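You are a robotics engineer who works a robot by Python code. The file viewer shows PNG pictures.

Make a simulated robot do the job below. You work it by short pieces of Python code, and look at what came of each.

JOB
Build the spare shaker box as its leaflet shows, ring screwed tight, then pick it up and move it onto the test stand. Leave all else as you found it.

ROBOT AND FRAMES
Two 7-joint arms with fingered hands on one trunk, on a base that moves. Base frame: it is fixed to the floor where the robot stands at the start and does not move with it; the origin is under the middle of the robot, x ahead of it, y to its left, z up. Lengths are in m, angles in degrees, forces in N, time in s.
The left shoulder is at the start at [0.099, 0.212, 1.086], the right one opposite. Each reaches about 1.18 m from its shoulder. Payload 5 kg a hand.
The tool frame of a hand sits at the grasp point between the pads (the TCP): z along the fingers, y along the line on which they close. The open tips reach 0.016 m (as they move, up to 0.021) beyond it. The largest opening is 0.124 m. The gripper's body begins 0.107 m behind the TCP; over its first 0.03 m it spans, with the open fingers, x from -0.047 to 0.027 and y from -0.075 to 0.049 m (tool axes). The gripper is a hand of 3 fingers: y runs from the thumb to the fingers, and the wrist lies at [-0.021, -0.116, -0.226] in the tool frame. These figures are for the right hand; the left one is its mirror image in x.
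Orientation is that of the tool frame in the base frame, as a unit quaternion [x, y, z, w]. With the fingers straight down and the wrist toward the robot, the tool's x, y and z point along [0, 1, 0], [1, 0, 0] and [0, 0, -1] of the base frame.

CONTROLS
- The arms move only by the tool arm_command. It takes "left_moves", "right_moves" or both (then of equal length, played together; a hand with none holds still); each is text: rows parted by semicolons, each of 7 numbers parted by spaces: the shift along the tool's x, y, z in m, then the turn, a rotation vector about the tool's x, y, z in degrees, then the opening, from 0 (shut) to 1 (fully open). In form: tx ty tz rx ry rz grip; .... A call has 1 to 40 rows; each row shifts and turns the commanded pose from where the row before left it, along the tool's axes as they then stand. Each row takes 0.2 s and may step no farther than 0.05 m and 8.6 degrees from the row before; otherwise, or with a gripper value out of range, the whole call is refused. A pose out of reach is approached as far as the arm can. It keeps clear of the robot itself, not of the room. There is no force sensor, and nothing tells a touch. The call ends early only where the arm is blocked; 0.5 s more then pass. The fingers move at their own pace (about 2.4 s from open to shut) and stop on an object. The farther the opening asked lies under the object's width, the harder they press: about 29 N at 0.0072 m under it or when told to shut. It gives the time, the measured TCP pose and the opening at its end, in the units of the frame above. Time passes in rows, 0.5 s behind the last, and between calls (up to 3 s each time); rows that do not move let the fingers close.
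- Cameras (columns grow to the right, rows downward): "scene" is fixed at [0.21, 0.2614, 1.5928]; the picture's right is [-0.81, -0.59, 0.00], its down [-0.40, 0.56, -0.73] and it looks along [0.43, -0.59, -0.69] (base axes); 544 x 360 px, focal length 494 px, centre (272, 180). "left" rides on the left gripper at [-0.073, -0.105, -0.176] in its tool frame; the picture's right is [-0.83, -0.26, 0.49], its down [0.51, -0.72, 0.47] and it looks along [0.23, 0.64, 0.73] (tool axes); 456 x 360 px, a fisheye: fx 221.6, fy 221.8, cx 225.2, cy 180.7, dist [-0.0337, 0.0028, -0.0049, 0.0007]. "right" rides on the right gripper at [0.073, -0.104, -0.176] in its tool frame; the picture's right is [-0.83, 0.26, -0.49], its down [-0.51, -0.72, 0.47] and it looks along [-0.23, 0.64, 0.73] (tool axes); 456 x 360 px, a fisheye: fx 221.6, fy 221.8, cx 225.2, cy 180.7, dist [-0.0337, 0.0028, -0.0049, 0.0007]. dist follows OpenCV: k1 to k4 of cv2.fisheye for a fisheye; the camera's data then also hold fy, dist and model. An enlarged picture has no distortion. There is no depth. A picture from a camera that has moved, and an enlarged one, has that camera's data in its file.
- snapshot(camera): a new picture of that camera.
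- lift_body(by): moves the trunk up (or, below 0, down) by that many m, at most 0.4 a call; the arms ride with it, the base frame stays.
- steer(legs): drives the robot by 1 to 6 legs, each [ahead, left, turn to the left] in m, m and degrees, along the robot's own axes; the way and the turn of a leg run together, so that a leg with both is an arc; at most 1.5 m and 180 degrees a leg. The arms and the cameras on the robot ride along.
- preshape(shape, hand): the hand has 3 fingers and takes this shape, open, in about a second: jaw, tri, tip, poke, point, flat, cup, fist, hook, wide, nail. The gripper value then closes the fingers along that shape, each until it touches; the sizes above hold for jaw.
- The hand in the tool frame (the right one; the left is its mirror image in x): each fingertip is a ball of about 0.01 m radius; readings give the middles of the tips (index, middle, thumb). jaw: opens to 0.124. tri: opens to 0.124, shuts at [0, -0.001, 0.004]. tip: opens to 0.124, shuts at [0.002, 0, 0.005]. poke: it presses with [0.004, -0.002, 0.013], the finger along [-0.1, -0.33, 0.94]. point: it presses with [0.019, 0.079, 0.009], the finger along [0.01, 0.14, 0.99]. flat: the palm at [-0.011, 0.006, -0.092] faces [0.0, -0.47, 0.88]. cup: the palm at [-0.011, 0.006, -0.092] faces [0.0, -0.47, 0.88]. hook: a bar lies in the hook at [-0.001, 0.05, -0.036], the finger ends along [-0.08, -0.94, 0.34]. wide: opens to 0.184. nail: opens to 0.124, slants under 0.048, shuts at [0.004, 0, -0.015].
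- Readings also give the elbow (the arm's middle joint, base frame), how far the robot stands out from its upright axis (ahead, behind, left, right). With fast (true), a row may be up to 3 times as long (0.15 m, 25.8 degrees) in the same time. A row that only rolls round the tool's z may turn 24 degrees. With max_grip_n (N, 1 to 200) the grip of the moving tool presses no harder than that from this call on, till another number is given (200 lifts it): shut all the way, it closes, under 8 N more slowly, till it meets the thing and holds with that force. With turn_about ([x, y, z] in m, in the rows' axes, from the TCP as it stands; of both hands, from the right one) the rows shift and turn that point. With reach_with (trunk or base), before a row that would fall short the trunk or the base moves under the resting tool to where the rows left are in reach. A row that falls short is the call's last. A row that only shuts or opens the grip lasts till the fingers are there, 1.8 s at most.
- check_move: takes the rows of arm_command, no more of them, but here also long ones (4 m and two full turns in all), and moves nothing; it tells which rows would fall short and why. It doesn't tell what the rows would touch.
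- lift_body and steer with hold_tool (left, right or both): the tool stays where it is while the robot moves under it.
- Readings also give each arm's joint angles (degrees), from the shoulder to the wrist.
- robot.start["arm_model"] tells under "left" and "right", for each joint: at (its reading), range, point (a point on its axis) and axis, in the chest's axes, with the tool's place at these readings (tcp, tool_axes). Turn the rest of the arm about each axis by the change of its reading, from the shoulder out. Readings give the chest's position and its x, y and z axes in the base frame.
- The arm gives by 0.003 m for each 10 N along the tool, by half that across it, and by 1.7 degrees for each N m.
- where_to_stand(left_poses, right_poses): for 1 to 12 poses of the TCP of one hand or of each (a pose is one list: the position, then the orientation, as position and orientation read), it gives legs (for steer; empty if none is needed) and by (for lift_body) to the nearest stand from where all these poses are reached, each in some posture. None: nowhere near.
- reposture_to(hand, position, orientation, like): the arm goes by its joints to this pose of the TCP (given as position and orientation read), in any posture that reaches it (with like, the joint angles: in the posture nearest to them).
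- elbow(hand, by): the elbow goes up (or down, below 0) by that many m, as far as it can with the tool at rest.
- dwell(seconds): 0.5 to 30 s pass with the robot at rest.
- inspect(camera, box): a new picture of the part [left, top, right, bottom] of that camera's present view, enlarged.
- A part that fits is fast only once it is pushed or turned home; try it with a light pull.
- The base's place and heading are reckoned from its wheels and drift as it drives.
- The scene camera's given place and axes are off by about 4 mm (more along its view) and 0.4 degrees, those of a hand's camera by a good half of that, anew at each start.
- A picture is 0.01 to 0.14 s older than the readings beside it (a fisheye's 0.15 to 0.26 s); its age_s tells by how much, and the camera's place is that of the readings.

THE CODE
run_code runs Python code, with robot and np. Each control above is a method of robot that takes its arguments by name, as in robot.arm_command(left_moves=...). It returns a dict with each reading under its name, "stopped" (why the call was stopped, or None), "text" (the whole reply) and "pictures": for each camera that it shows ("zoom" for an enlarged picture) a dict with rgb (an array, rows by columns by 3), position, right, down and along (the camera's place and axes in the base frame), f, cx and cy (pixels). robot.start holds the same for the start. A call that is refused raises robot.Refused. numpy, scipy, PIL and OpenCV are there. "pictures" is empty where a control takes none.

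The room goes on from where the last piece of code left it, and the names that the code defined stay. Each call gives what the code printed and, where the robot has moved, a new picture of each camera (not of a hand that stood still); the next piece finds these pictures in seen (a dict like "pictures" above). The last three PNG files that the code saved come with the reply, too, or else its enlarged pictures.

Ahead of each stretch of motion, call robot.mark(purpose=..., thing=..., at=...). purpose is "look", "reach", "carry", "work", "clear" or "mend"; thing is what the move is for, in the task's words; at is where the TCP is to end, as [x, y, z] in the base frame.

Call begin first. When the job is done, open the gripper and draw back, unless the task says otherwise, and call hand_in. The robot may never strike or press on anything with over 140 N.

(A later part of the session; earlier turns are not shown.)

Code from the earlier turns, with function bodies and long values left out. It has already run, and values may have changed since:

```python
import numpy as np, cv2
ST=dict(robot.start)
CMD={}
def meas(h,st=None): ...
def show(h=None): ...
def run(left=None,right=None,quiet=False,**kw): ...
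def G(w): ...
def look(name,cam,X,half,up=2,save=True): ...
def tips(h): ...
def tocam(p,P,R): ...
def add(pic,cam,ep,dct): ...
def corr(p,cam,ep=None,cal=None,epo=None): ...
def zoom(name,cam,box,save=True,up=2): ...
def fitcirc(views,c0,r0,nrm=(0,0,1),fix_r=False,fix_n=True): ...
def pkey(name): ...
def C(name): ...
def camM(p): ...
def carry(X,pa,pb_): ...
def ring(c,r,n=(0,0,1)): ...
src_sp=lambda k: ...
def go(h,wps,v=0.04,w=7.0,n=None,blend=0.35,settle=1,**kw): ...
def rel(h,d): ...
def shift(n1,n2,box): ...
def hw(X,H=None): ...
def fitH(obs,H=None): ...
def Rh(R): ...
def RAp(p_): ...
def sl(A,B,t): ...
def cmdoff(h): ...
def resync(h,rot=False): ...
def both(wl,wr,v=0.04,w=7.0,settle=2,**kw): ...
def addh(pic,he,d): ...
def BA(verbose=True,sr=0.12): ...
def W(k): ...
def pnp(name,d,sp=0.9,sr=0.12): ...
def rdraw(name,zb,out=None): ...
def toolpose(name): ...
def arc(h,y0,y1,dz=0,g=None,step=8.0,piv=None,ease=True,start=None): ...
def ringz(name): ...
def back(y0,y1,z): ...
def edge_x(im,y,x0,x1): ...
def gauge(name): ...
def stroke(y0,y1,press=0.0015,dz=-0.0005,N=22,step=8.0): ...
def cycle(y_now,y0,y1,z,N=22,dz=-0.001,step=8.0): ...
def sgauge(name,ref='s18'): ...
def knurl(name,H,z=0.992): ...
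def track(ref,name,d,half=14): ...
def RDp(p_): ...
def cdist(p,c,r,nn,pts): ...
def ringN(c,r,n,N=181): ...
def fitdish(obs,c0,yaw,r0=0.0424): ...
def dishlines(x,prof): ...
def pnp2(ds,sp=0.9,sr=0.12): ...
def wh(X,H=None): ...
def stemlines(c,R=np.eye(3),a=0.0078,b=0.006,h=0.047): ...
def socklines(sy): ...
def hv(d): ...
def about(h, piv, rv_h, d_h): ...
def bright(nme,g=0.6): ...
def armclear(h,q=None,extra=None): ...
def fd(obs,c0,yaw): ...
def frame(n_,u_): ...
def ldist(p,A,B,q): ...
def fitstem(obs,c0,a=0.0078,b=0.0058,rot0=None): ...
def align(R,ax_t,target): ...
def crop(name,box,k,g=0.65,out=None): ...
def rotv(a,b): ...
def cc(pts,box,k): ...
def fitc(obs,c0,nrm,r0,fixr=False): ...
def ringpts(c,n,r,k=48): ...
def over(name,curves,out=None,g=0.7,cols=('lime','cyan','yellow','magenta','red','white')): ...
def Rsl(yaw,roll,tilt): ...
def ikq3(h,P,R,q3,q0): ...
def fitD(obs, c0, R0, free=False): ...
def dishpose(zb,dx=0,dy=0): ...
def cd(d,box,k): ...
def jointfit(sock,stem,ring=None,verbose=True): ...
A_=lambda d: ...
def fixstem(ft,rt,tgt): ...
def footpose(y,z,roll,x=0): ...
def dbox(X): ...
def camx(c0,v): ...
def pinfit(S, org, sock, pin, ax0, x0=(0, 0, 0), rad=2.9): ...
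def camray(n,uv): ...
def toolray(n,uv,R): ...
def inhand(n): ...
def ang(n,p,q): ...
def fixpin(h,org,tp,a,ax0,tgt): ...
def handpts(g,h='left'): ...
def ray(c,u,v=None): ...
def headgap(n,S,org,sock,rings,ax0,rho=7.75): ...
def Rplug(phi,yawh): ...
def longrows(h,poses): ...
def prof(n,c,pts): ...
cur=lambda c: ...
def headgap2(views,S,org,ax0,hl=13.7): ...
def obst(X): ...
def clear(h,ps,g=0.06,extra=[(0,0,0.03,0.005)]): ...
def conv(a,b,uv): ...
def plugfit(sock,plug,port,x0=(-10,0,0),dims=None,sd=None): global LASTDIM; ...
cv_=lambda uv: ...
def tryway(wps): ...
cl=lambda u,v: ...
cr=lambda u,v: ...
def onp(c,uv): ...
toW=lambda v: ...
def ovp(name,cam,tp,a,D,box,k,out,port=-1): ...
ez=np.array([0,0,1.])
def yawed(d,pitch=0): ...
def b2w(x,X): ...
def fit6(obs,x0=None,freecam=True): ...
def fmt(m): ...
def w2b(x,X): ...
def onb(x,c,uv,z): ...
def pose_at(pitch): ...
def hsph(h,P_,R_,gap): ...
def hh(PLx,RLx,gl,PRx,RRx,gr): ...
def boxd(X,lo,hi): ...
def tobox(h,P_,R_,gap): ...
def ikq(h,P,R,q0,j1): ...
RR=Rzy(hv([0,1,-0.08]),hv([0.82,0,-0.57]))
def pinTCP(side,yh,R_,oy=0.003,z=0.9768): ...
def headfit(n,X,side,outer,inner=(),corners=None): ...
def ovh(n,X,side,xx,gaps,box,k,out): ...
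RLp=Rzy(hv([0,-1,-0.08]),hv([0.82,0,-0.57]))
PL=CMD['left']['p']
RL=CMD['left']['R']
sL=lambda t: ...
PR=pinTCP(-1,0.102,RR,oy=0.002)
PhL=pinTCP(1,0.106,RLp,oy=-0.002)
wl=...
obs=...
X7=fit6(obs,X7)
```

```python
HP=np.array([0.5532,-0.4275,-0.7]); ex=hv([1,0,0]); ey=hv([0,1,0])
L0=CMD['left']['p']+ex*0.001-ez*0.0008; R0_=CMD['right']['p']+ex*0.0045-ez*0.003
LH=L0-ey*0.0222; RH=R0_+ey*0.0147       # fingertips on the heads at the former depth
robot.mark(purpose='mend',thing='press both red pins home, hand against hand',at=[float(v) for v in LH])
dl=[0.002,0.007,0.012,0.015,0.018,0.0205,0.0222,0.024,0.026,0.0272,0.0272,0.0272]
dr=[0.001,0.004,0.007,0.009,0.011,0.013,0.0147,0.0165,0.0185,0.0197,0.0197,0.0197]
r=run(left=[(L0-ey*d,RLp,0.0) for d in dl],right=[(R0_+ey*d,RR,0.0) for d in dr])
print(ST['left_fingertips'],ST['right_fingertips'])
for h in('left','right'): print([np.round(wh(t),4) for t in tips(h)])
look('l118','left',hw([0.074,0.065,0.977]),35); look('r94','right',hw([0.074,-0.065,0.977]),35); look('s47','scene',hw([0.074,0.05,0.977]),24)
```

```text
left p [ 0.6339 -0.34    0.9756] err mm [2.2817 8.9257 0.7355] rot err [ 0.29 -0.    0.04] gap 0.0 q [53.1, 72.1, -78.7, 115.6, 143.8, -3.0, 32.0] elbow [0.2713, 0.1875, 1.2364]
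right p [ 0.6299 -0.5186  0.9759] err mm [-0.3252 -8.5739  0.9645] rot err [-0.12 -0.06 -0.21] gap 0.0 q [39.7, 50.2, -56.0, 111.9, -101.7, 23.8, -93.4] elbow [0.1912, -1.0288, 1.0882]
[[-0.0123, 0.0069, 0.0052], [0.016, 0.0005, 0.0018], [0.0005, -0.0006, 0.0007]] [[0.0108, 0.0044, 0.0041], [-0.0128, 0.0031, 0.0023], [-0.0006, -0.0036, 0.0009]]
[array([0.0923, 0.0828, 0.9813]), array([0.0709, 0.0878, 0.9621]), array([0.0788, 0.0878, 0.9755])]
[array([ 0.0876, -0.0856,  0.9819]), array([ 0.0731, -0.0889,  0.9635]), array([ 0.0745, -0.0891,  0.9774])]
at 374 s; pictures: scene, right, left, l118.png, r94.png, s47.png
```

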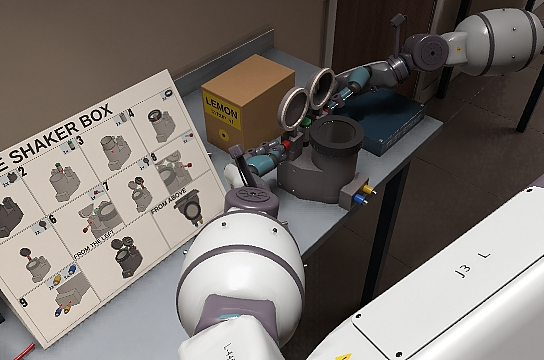

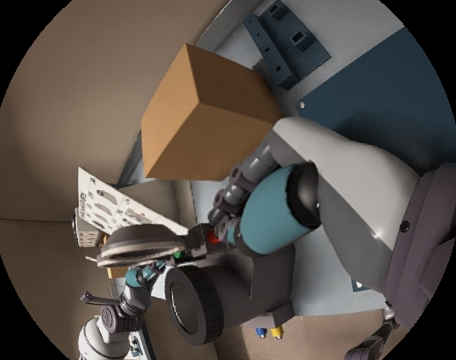

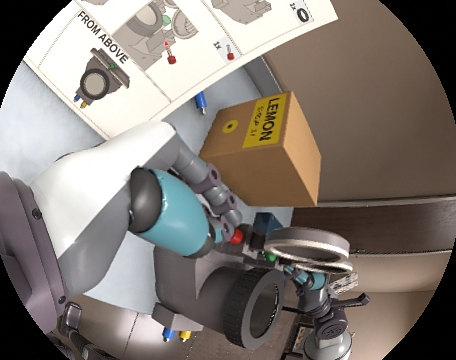

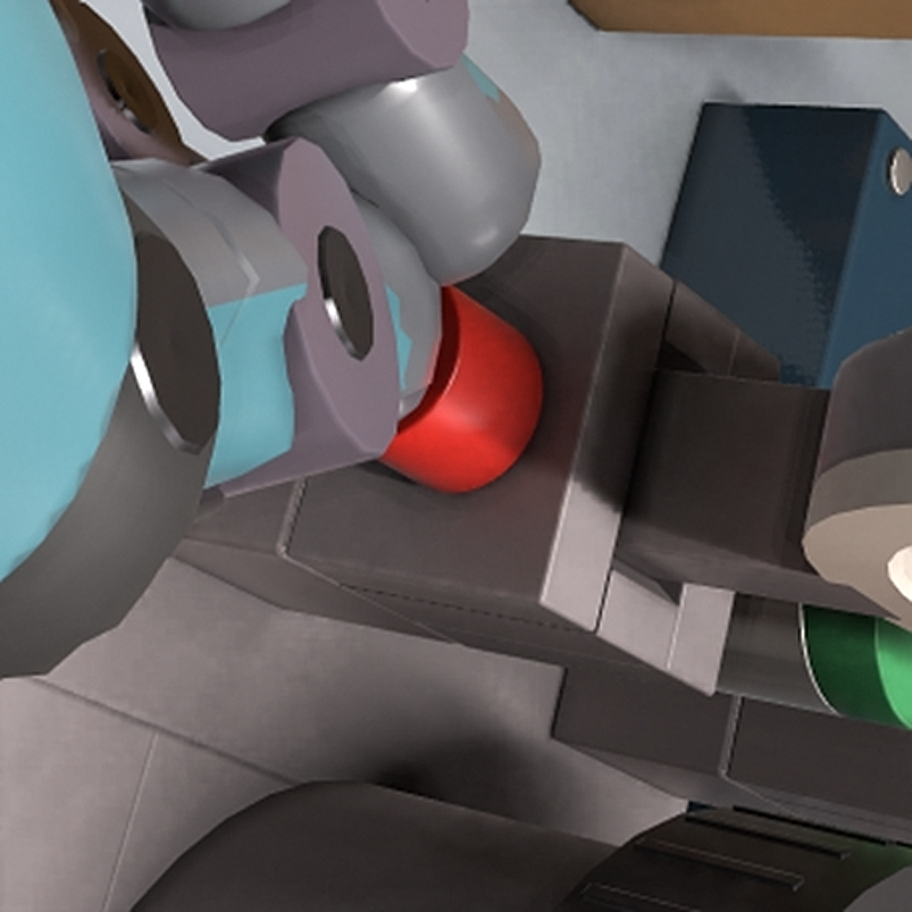

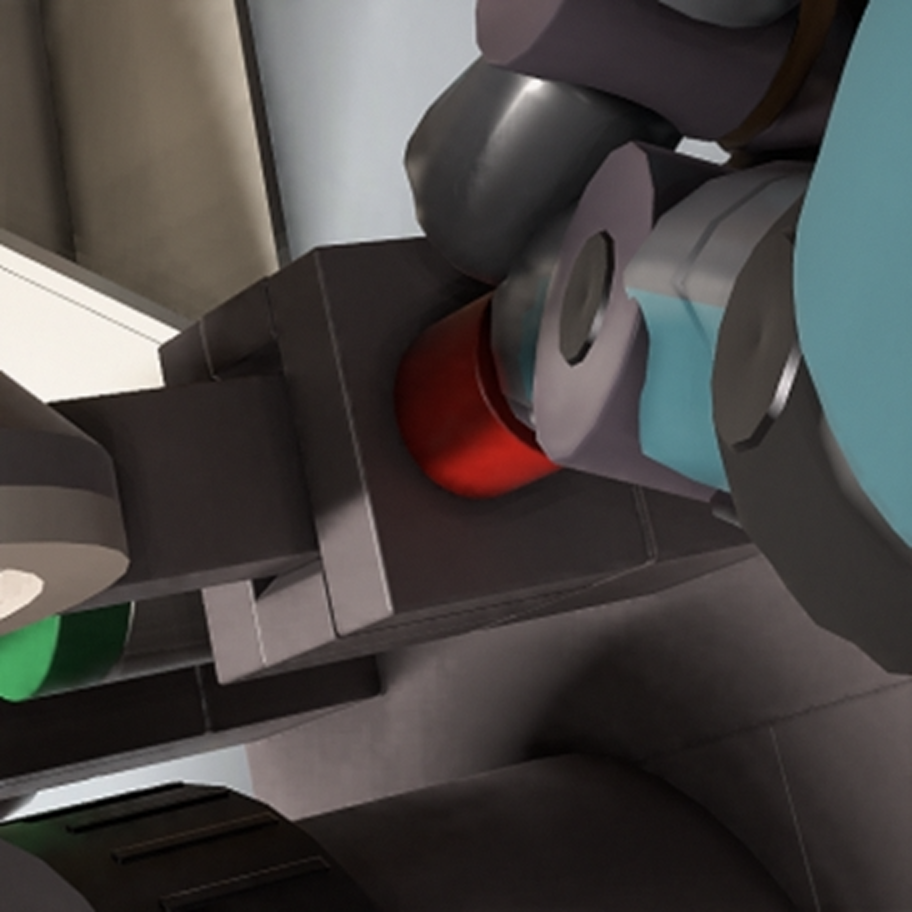

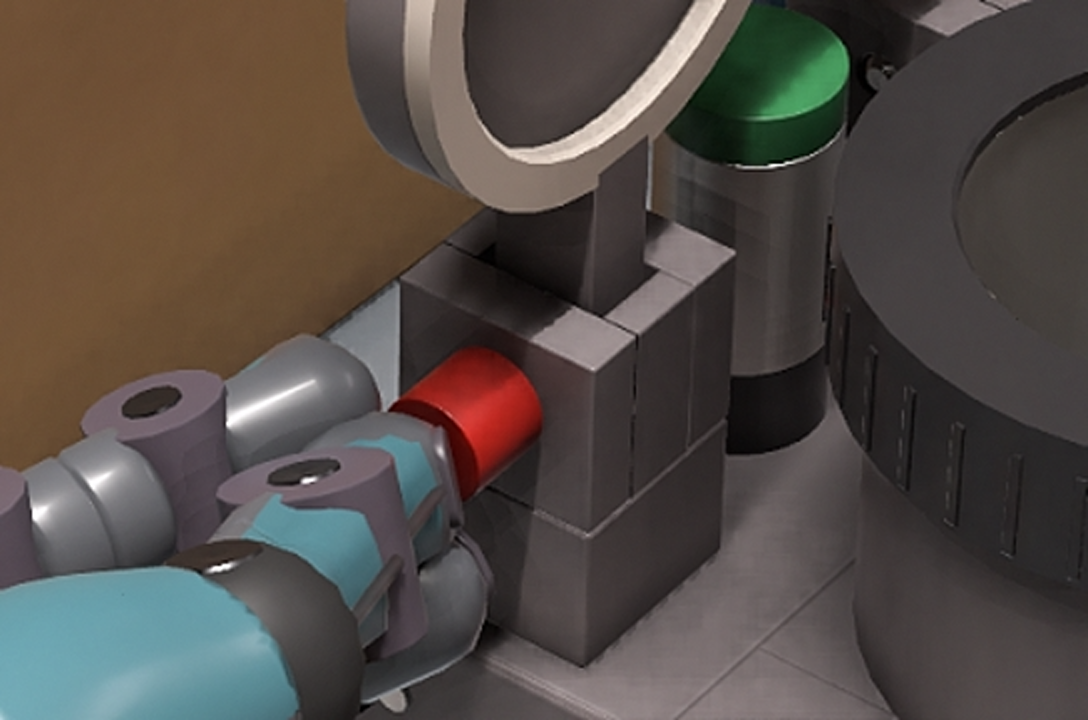

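```python
crop('l118',(330,220,680,660),2,0.7); crop('r94',(290,230,680,660),2,0.55)
obs={'l118':{'L++':(625,243),'L-+':(541,601),'L--':(713,695),'Lseam3':(597,631),'Lseam':(668,671)},
'r94':{'R+-':(317,250),'R--':(393,613),'R-+':(221,684),'R++':(160,349),'Rs1':(338,637),'Rs2':(264,667)},
's47':{'L-+':(596,372),'L++':(401,277),'L--':(735,253),'Lbot':(583,666),'Lseam3':(637,336)}}
X8=fit6(obs,X7)
xl=headfit('l118',X8,1,[(458,330),(454,370),(435,405),(400,430)],[(542,380),(535,430),(505,473),(460,492),(533,347)],obs['l118'])
xr=headfit('r94',X8,-1,[(476,350),(483,395),(505,428),(540,450)],[(395,400),(405,357),(410,450),(440,485),(480,499)],obs['r94'])
xs=headfit('s47',X8,1,[(410,400),(445,410),(470,440),(475,470)],[(485,347),(520,368),(541,410),(535,440)],obs['s47'])
```

```text
pose [ 554.9 -426.8  851.5    0.3    0.1   -2.2] res [ 0.  -0.   0.  -0.  -0.  -0.   0.1  0.   0.   0.1 -0.  -0.1 -0.2 -0.2  0.1  0.2 -0.1  0.  -0.1  0.  -0.1  0.1 -0.1  0.   0.   0.1 -0.   0.  -0.2  0.1  0.1
 -0.2  0.2 -0.1  0.1  0.   0.1 -0.1  0.1  0.1 -0.1 -0.2  0.1  0.1  0.1 -0.   0.2  0.1 -0.3 -0. ]
l118 gap,dx,dz,dr [ 1.38 -0.51  0.18  0.32] cam [-0.35 -0.94  0.55  0.2  -0.17  0.01] rms 0.129
r94 gap,dx,dz,dr [ 0.26 -0.11 -0.24  0.08] cam [-1.51 -0.22 -2.12  0.33 -0.59  0.03] rms 0.104
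s47 gap,dx,dz,dr [ 0.29 -0.32 -0.14 -0.07] cam [ 2.36 -1.43  1.28 -0.13  0.29  0.15] rms 0.153
at 374 s; pictures: c_l118.png, c_r94.png
```

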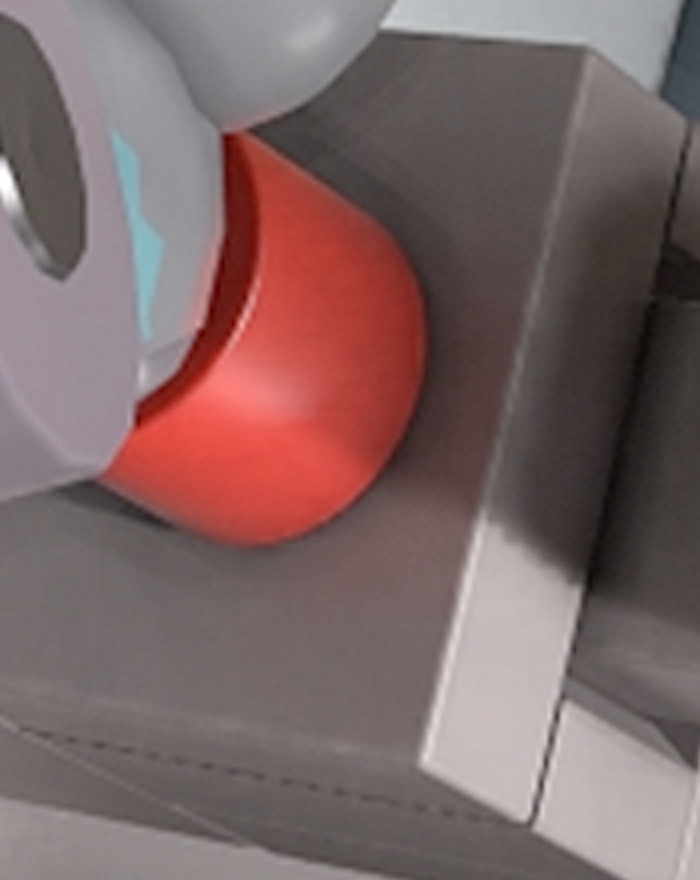

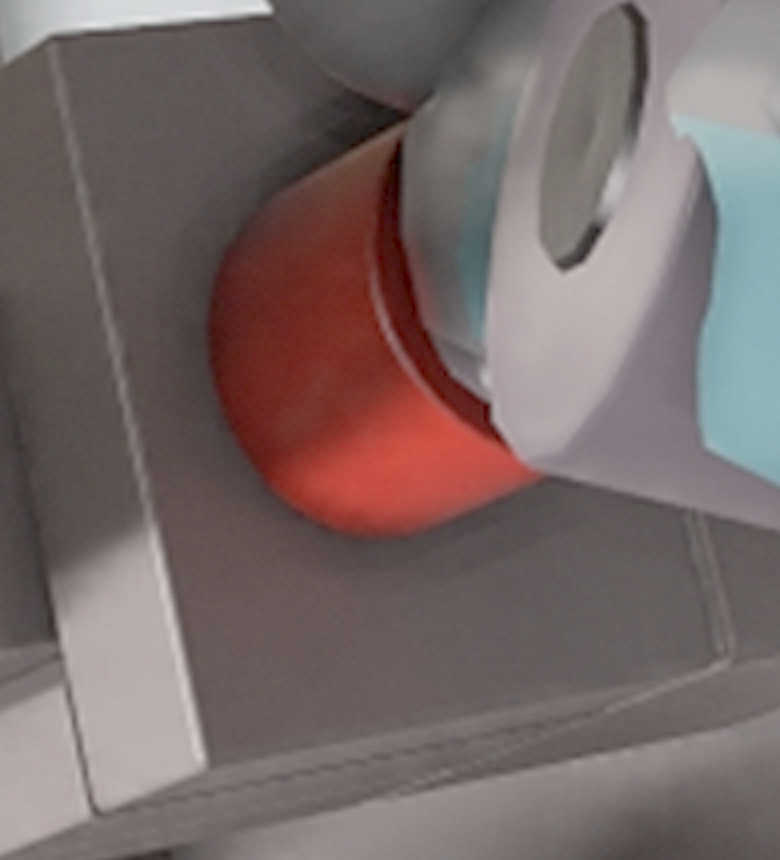

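```python
dl=[0.0285,0.030,0.0315,0.0315,0.0315]; dr=[0.021,0.0225,0.024,0.024,0.024]
r=run(left=[(L0-ey*d,RLp,0.0) for d in dl],right=[(R0_+ey*d,RR,0.0) for d in dr])
for h in('left','right'): print([np.round(wh(t),4) for t in tips(h)])
look('l119','left',hw([0.074,0.065,0.977]),35); look('r95','right',hw([0.074,-0.065,0.977]),35); look('s48','scene',hw([0.074,0.05,0.977]),24)
```

```text
left p [ 0.6341 -0.341   0.9768] err mm [ 2.5342 12.2254  1.9355] rot err [0.4  0.06 0.19] gap 0.0 q [53.9, 72.2, -79.5, 115.7, 143.6, -2.6, 32.4] elbow [0.2731, 0.1854, 1.2379]
right p [ 0.6302 -0.5172  0.976 ] err mm [ -0.0778 -11.4736   1.0645] rot err [-0.16  0.02 -0.14] gap 0.0 q [39.8, 50.0, -55.9, 111.8, -101.9, 23.8, -93.2] elbow [0.191, -1.0274, 1.0855]
[array([0.0925, 0.0818, 0.9825]), array([0.0711, 0.0868, 0.9633]), array([0.0796, 0.0878, 0.9765])]
[array([ 0.0888, -0.0847,  0.9822]), array([ 0.0733, -0.0857,  0.9637]), array([ 0.0747, -0.0879,  0.9766])]
at 375 s; pictures: scene, l119.png, r95.png, s48.png
```

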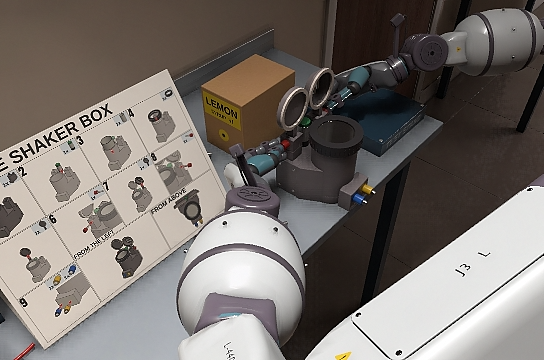

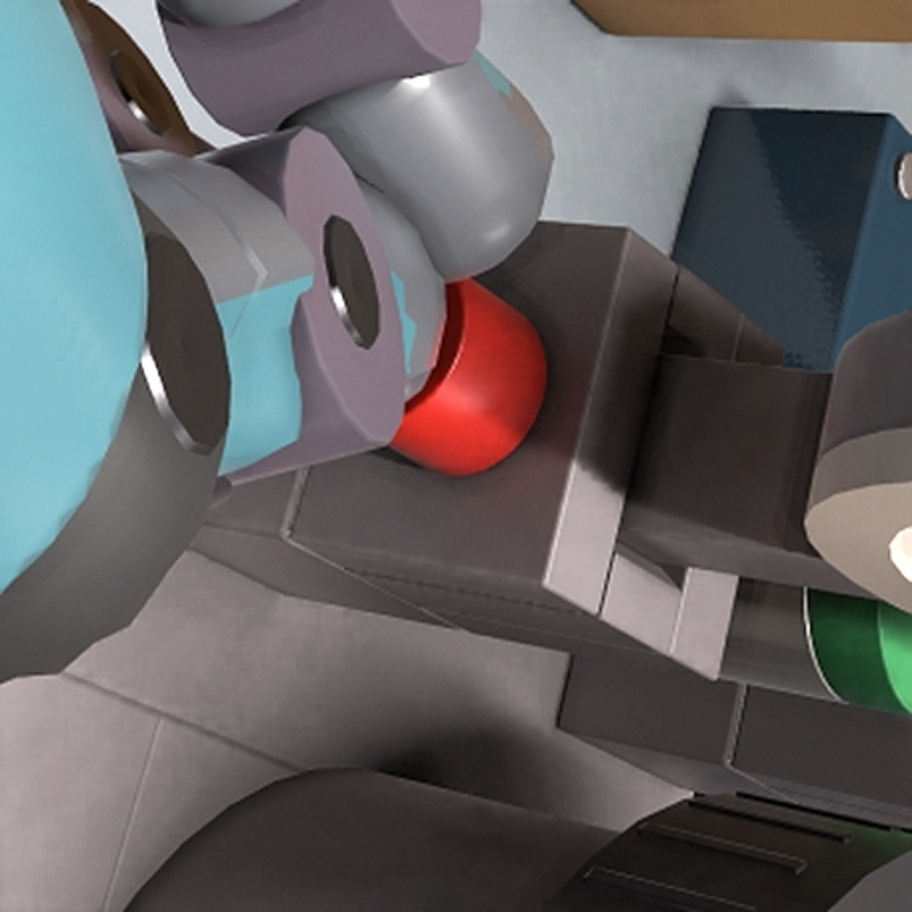

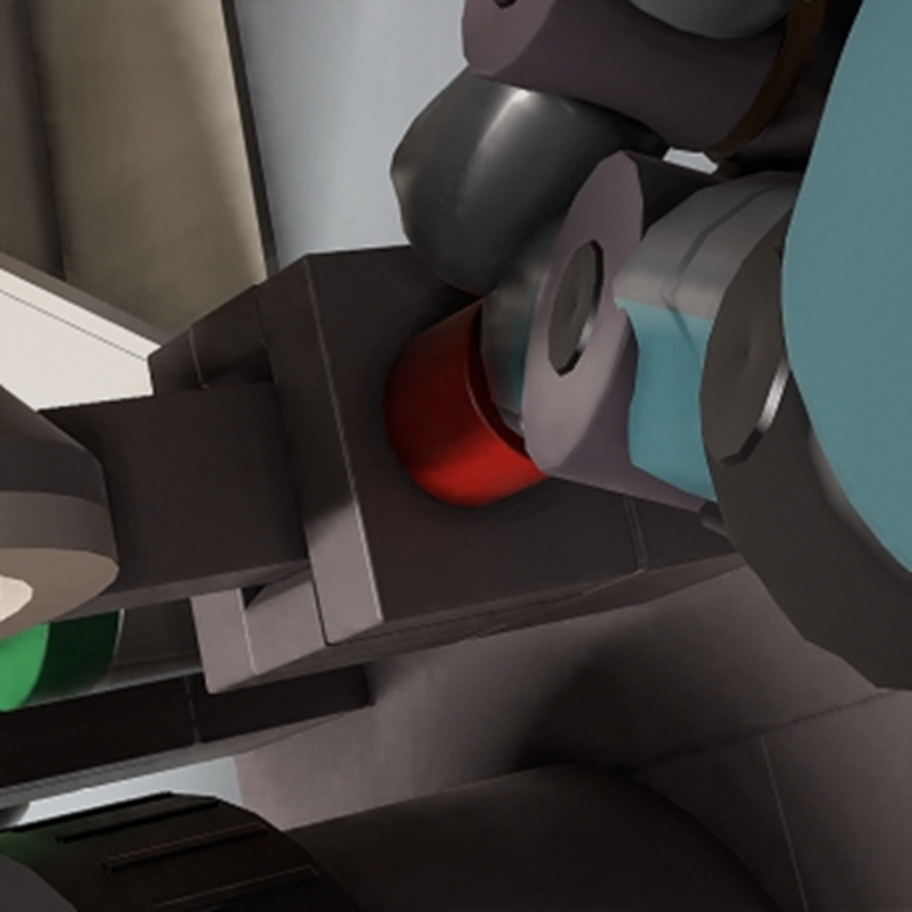

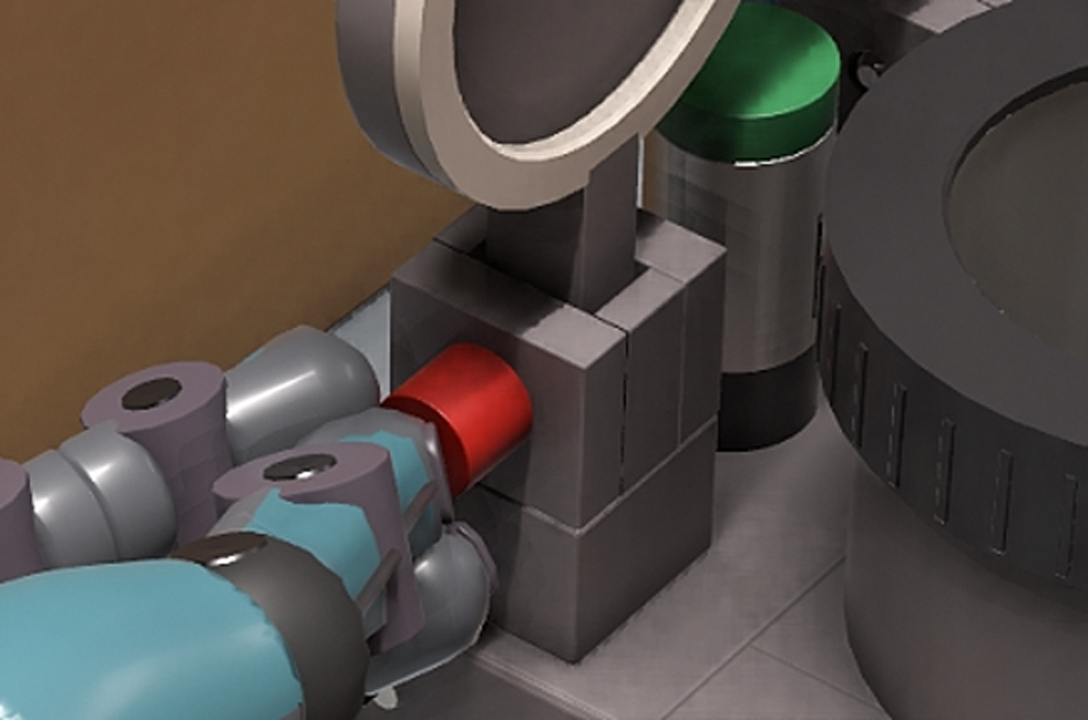

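```python
dl=[0.029,0.026,0.023,0.020,0.017,0.013]; dr=[0.0215,0.0185,0.0155,0.0125,0.0095,0.0055]
Ls=[(L0-ey*d,RLp,0.0) for d in dl]; Rs_=[(R0_+ey*d,RR,0.0) for d in dr]
HP=np.array([0.5545,-0.4268,-2.0])
def pinT(side,yh,R_,oy=0.003): return hw([0.0741,side*yh,0.9762])-R_[:,1]*oy
PLo=pinT(1,0.094,RLp); PRo=pinT(-1,0.094,RR); print(PLo-Ls[-1][0],PRo-Rs_[-1][0])
g24=G(0.024)
Ls+=[((Ls[-1][0]+PLo)/2,RLp,g24)]+[(PLo,RLp,g24)]*4; Rs_+=[((Rs_[-1][0]+PRo)/2,RR,g24)]+[(PRo,RR,g24)]*4
robot.mark(purpose='mend',thing='try both red pins with a light pull',at=[float(v) for v in PLo])
r=run(left=Ls,right=Rs_)
print(ST['left_fingertips'],ST['right_fingertips'])
look('l120','left',hw([0.074,0.065,0.977]),35); look('r96','right',hw([0.074,-0.065,0.977]),35); look('s49','scene',hw([0.074,0.05,0.977]),24)
```

```text
[-0.0024 -0.0008  0.003 ] [-0.0072  0.0011  0.003 ]
left p [ 0.6292 -0.3345  0.9796] err mm [-0.1682  1.0537  1.6968] rot err [ 0.3   0.01 -0.32] gap 0.0236 q [51.4, 72.9, -76.8, 116.0, 143.7, -3.9, 31.8] elbow [0.2647, 0.1892, 1.2379]
right p [ 0.6239 -0.5232  0.979 ] err mm [ 1.09   -0.0333  1.0968] rot err [-0.05 -0.05  0.01] gap 0.022 q [39.2, 51.3, -55.6, 113.1, -101.3, 23.7, -93.5] elbow [0.1828, -1.0326, 1.0923]
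[[-0.0115, 0.0214, 0.0054], [0.0119, 0.0216, 0.0057], [0.0002, -0.0227, 0.0041]] [[0.0114, 0.0227, 0.005], [-0.0126, 0.0205, 0.0047], [-0.0001, -0.0231, 0.0047]]
at 377 s; pictures: scene, right, left, l120.png, r96.png, s49.png
```

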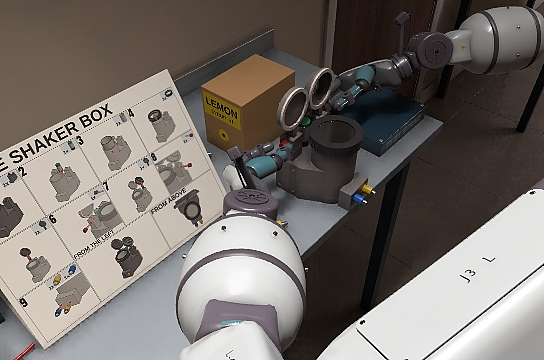

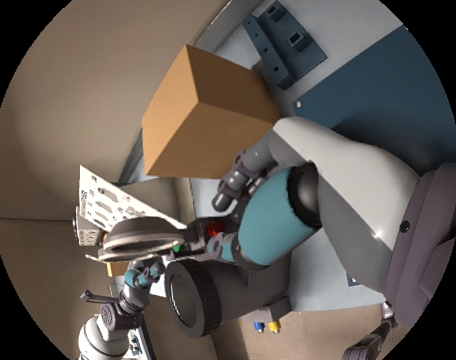

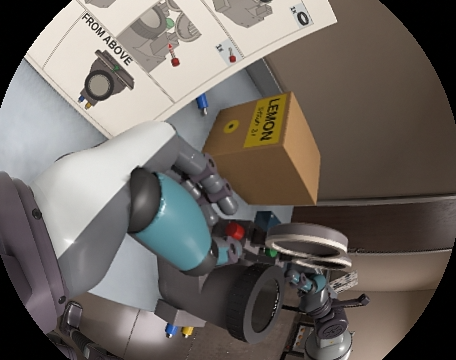

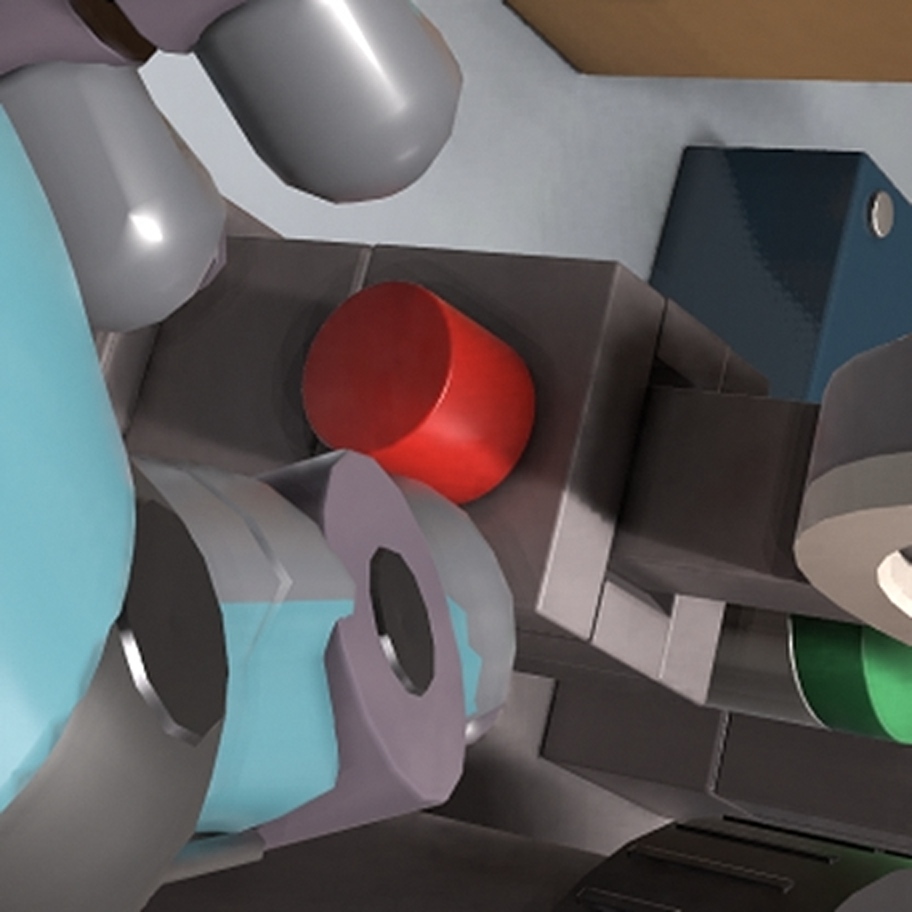

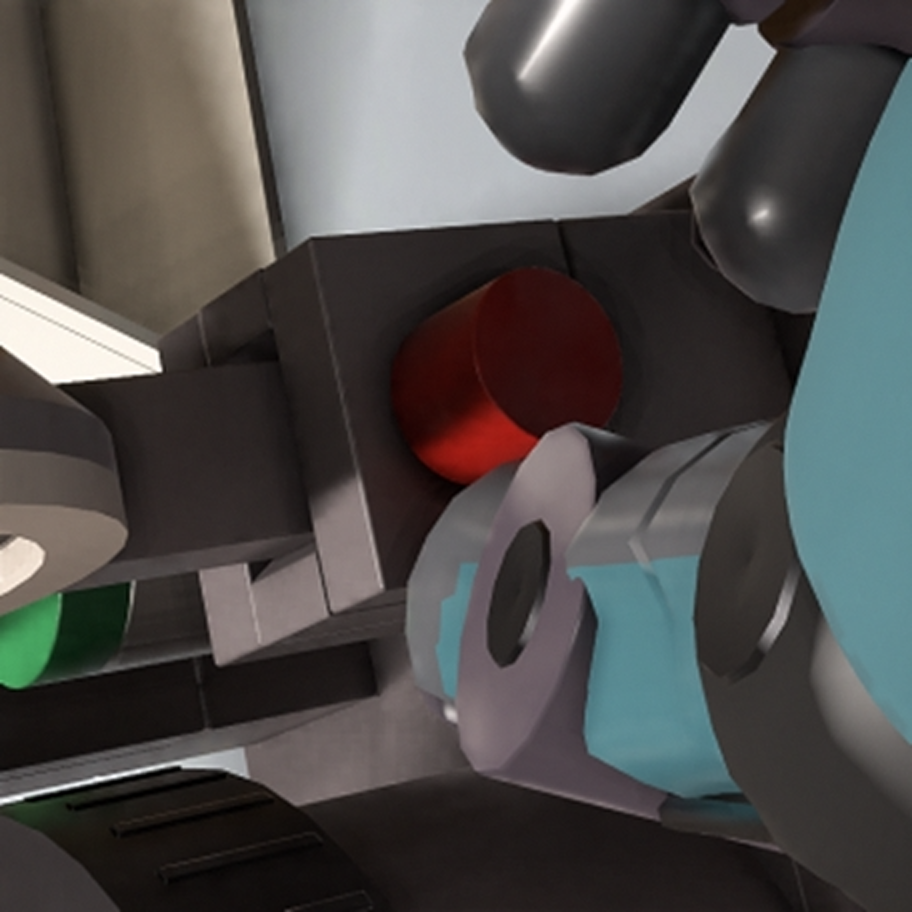

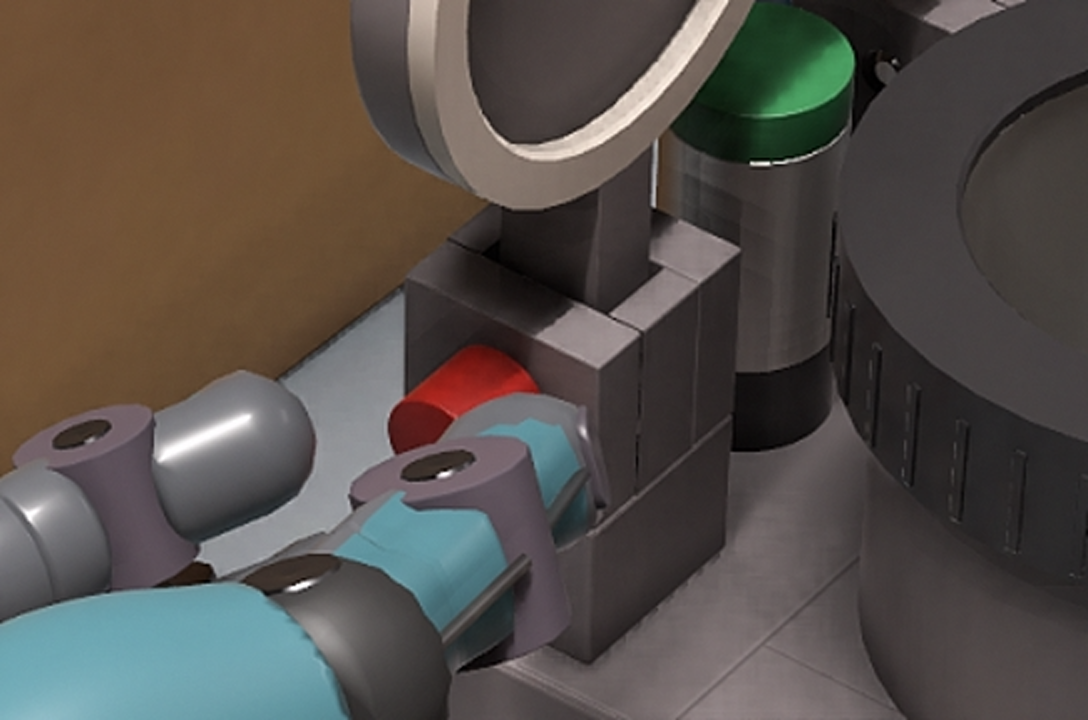

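```python
obs={'l120':{'L++':(616,262),'L-+':(538,610),'L--':(706,703),'Lseam3':(591,640),'Lseam':(661,679)},
'r96':{'R+-':(311,238),'R--':(385,588),'R-+':(219,665),'R++':(159,343),'Rs1':(332,613),'Rs2':(260,645)},
's49':{'L-+':(600,369),'L++':(406,275),'L--':(740,249),'Lbot':(588,662),'Lseam3':(641,332)}}
X8=fit6(obs,X8)
xl=headfit('l120',X8,1,[(450,345),(440,300),(400,281),(340,302),(303,380),(320,440),(440,400),(400,442)],[(535,405),(525,450),(495,488),(467,501),(527,365)],obs['l120'])
xr=headfit('r96',X8,-1,[(474,335),(490,285),(525,267),(590,293),(622,370),(605,425),(490,398),(530,432)],[(392,390),(402,350),(405,437),(435,472),(465,484)],obs['r96'])
for h in('left','right'): print([np.round(w2b(X8,t),4) for t in tips(h)],np.round(w2b(X8,meas(h)[0]),4), meas(h)[1].T@(b2w(X8,[0.0741,0.074*(1 if h=='left' else -1),0.9757])-meas(h)[0]))
```

```text
pose [ 556.  -427.4  851.1    0.2    0.1   -2. ] res [-0.  -0.1 -0.   0.  -0.1 -0.1  0.2  0.1 -0.   0.1 -0.1 -0.  -0.2 -0.3  0.1  0.2 -0.   0.1 -0.  -0.  -0.1  0.1 -0.1  0.1 -0.1  0.  -0.   0.  -0.2  0.   0.1
 -0.2  0.2 -0.   0.  -0.   0.1 -0.1  0.1  0.1  0.  -0.2 -0.   0.  -0.   0.   0.2  0.1 -0.2  0.1]
l120 gap,dx,dz,dr [ 1.86 -0.49  0.24  0.36] cam [ 0.32 -1.94  0.99  0.45 -0.23 -0.26] rms 0.139
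r96 gap,dx,dz,dr [ 1.28 -0.8  -0.19  0.26] cam [-0.89  0.94 -0.86 -0.   -0.48  0.07] rms 0.095
[array([0.0939, 0.091 , 0.9762]), array([0.0807, 0.0921, 0.9569]), array([0.0509, 0.0903, 0.9917])] [0.0696 0.0958 0.9793] [-0.0008  0.0044  0.0221]
[array([ 0.0958, -0.0877,  0.9754]), array([ 0.0805, -0.0899,  0.957 ]), array([ 0.0516, -0.0877,  0.9919])] [ 0.0708 -0.093   0.9793] [0.0005 0.0042 0.0192]
at 377 s; pictures: none, as the robot has not moved
```

```python
HP=np.array([0.556,-0.4274,-2.0]); ex=hv([1,0,0]); ey=hv([0,1,0])
PLp=PLo-ey*0.0190+RLp[:,1]*0.0012-RLp[:,0]*0.0008; PRp=PRo+ey*0.0162+RR[:,1]*0.0012+RR[:,0]*0.0005
fr=[0.2,0.5,0.8,0.95,1.0,1.0]
r=run(left=[(PLo+(PLp-PLo)*f_,RLp,g24) for f_ in fr]+[(PLp,RLp,0.0)]*2,right=[(PRo+(PRp-PRo)*f_,RR,g24) for f_ in fr]+[(PRp,RR,0.0)]*2,max_grip_n=6)
print(ST['left_fingertips'],ST['right_fingertips'])
for h in('left','right'): print([np.round(w2b(X8,t),4) for t in tips(h)])
look('l121','left',hw([0.074,0.065,0.977]),35); look('r97','right',hw([0.074,-0.065,0.977]),35); look('s50','scene',hw([0.074,0.05,0.977]),24)
```

```text
left p [ 0.6294 -0.3539  0.978 ] err mm [-0.7471  0.6552  0.1226] rot err [ 0.33 -0.1  -0.22] gap 0.0064 q [57.0, 71.7, -83.1, 116.7, 142.6, -1.1, 33.8] elbow [0.2813, 0.1797, 1.2439]
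right p [ 0.6225 -0.5056  0.9784] err mm [-2.1462  1.4116  0.7684] rot err [-0.05 -0.05  0.01] gap 0.0063 q [39.7, 49.9, -56.4, 113.4, -105.7, 23.9, -89.5] elbow [0.1892, -1.0297, 1.0835]
[[-0.0122, 0.0126, 0.0051], [0.0122, 0.0126, 0.0049], [0.0006, -0.0148, 0.0028]] [[0.0132, 0.0153, 0.0049], [-0.0117, 0.0119, 0.0041], [0.0002, -0.0132, 0.0042]]
[array([0.0879, 0.0714, 0.9803]), array([0.074 , 0.073 , 0.9603]), array([0.058 , 0.0727, 0.9854])]
[array([ 0.0888, -0.0699,  0.9804]), array([ 0.0719, -0.0727,  0.962 ]), array([ 0.0579, -0.0709,  0.9859])]
at 380 s; pictures: scene, right, left, l121.png, r97.png, s50.png
```

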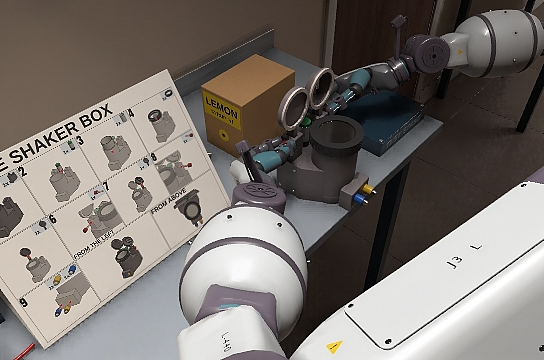

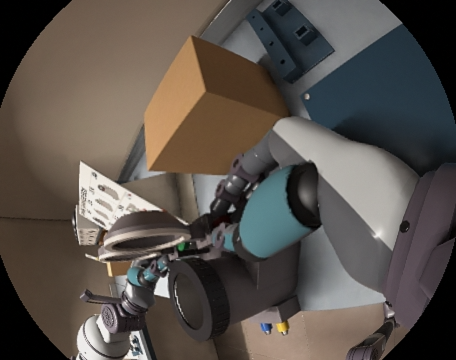

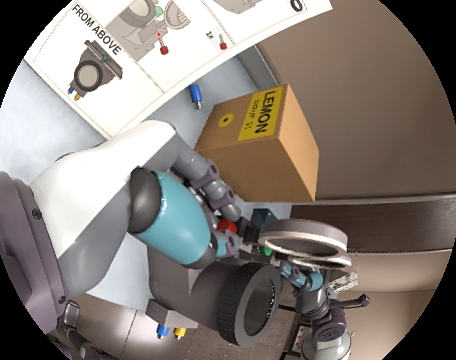

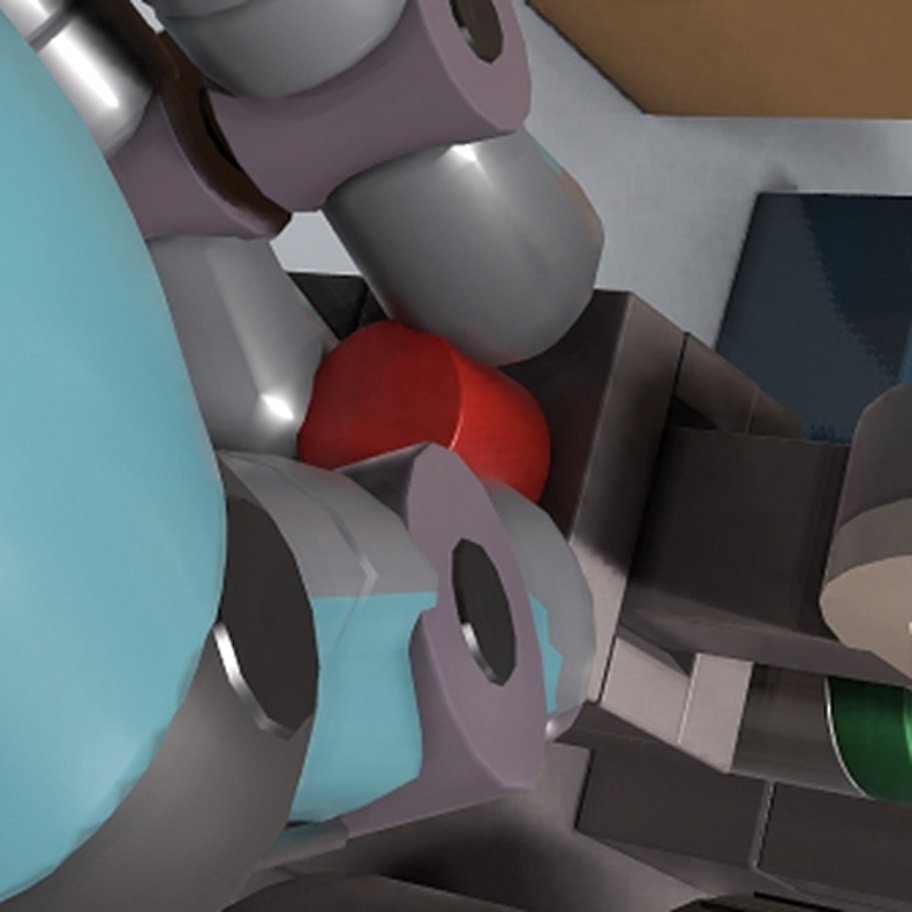

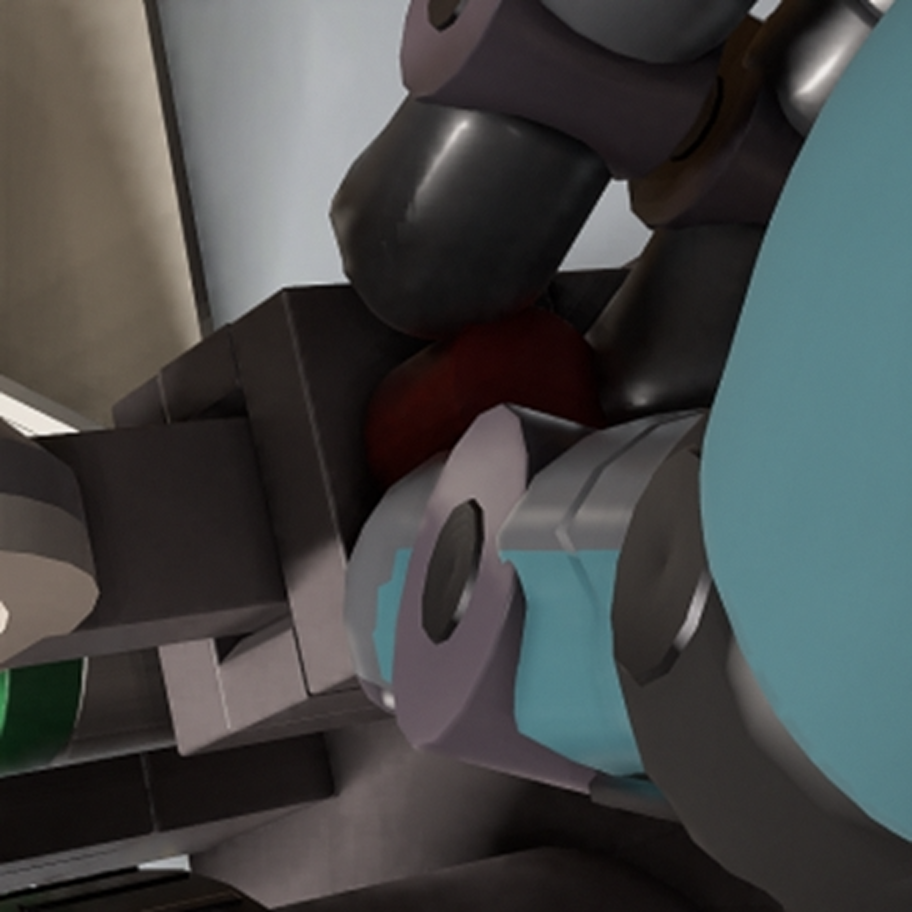

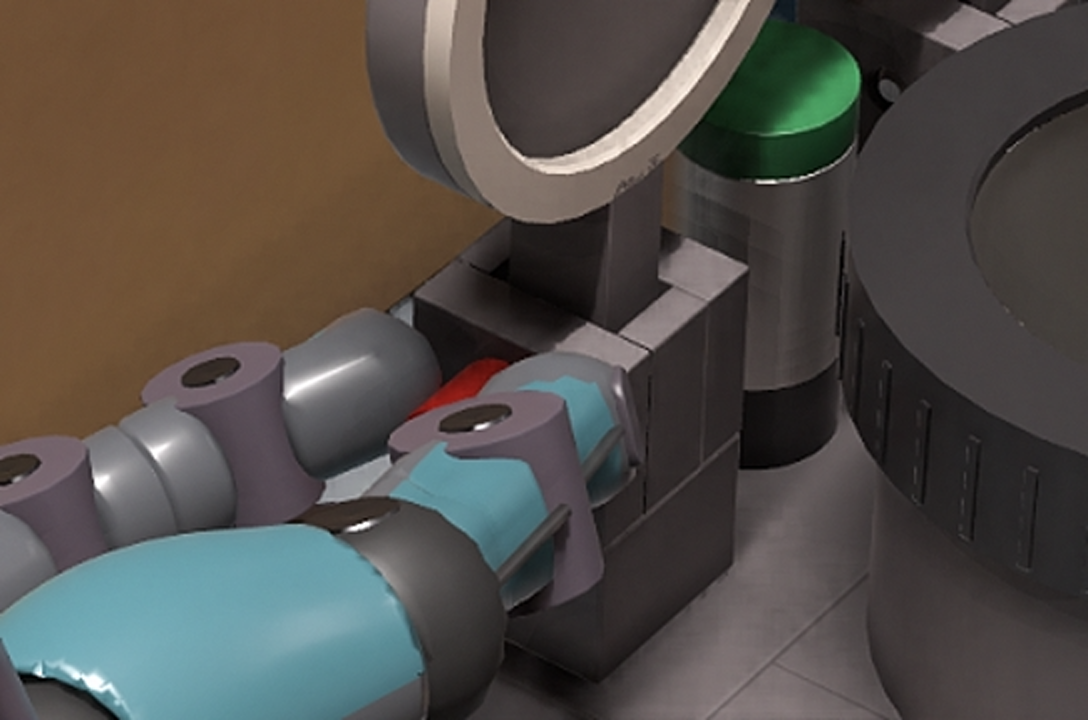

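```python
ds=[0.001,0.002,0.003,0.0035,0.0035,0.0035]
r=run(left=[(PLp+ey*d,RLp,0.0) for d in ds],right=[(PRp-ey*d,RR,0.0) for d in ds])
print(ST['left_fingertips'],ST['right_fingertips'])
for h in('left','right'): print([np.round(w2b(X8,t),4) for t in tips(h)])
look('l122','left',hw([0.074,0.065,0.977]),35); look('r98','right',hw([0.074,-0.065,0.977]),35); look('s51','scene',hw([0.074,0.05,0.977]),24)
```

```text
left p [ 0.6295 -0.3507  0.9796] err mm [-0.7692  0.3573  1.7226] rot err [ 0.26  0.08 -0.25] gap 0.0068 q [56.6, 71.9, -82.5, 116.6, 142.6, -1.6, 33.8] elbow [0.2787, 0.1856, 1.2421]
right p [ 0.6239 -0.5113  0.9787] err mm [-0.624  -0.7905  1.0684] rot err [-0.05 -0.05  0.01] gap 0.0062 q [39.8, 50.2, -56.4, 113.3, -104.7, 23.7, -90.3] elbow [0.1892, -1.0275, 1.088]
[[-0.0132, 0.0118, 0.005], [0.0119, 0.013, 0.0045], [0.0006, -0.0148, 0.0028]] [[0.0127, 0.0144, 0.0054], [-0.0132, 0.0116, 0.0046], [0.0005, -0.0114, 0.0036]]
[array([0.0878, 0.0746, 0.9831]), array([0.0745, 0.0766, 0.9619]), array([0.058 , 0.0759, 0.987 ])]
[array([ 0.0893, -0.0751,  0.9808]), array([ 0.0724, -0.078 ,  0.9612]), array([ 0.0612, -0.0772,  0.9855])]
at 381 s; pictures: scene, right, l122.png, r98.png, s51.png
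```

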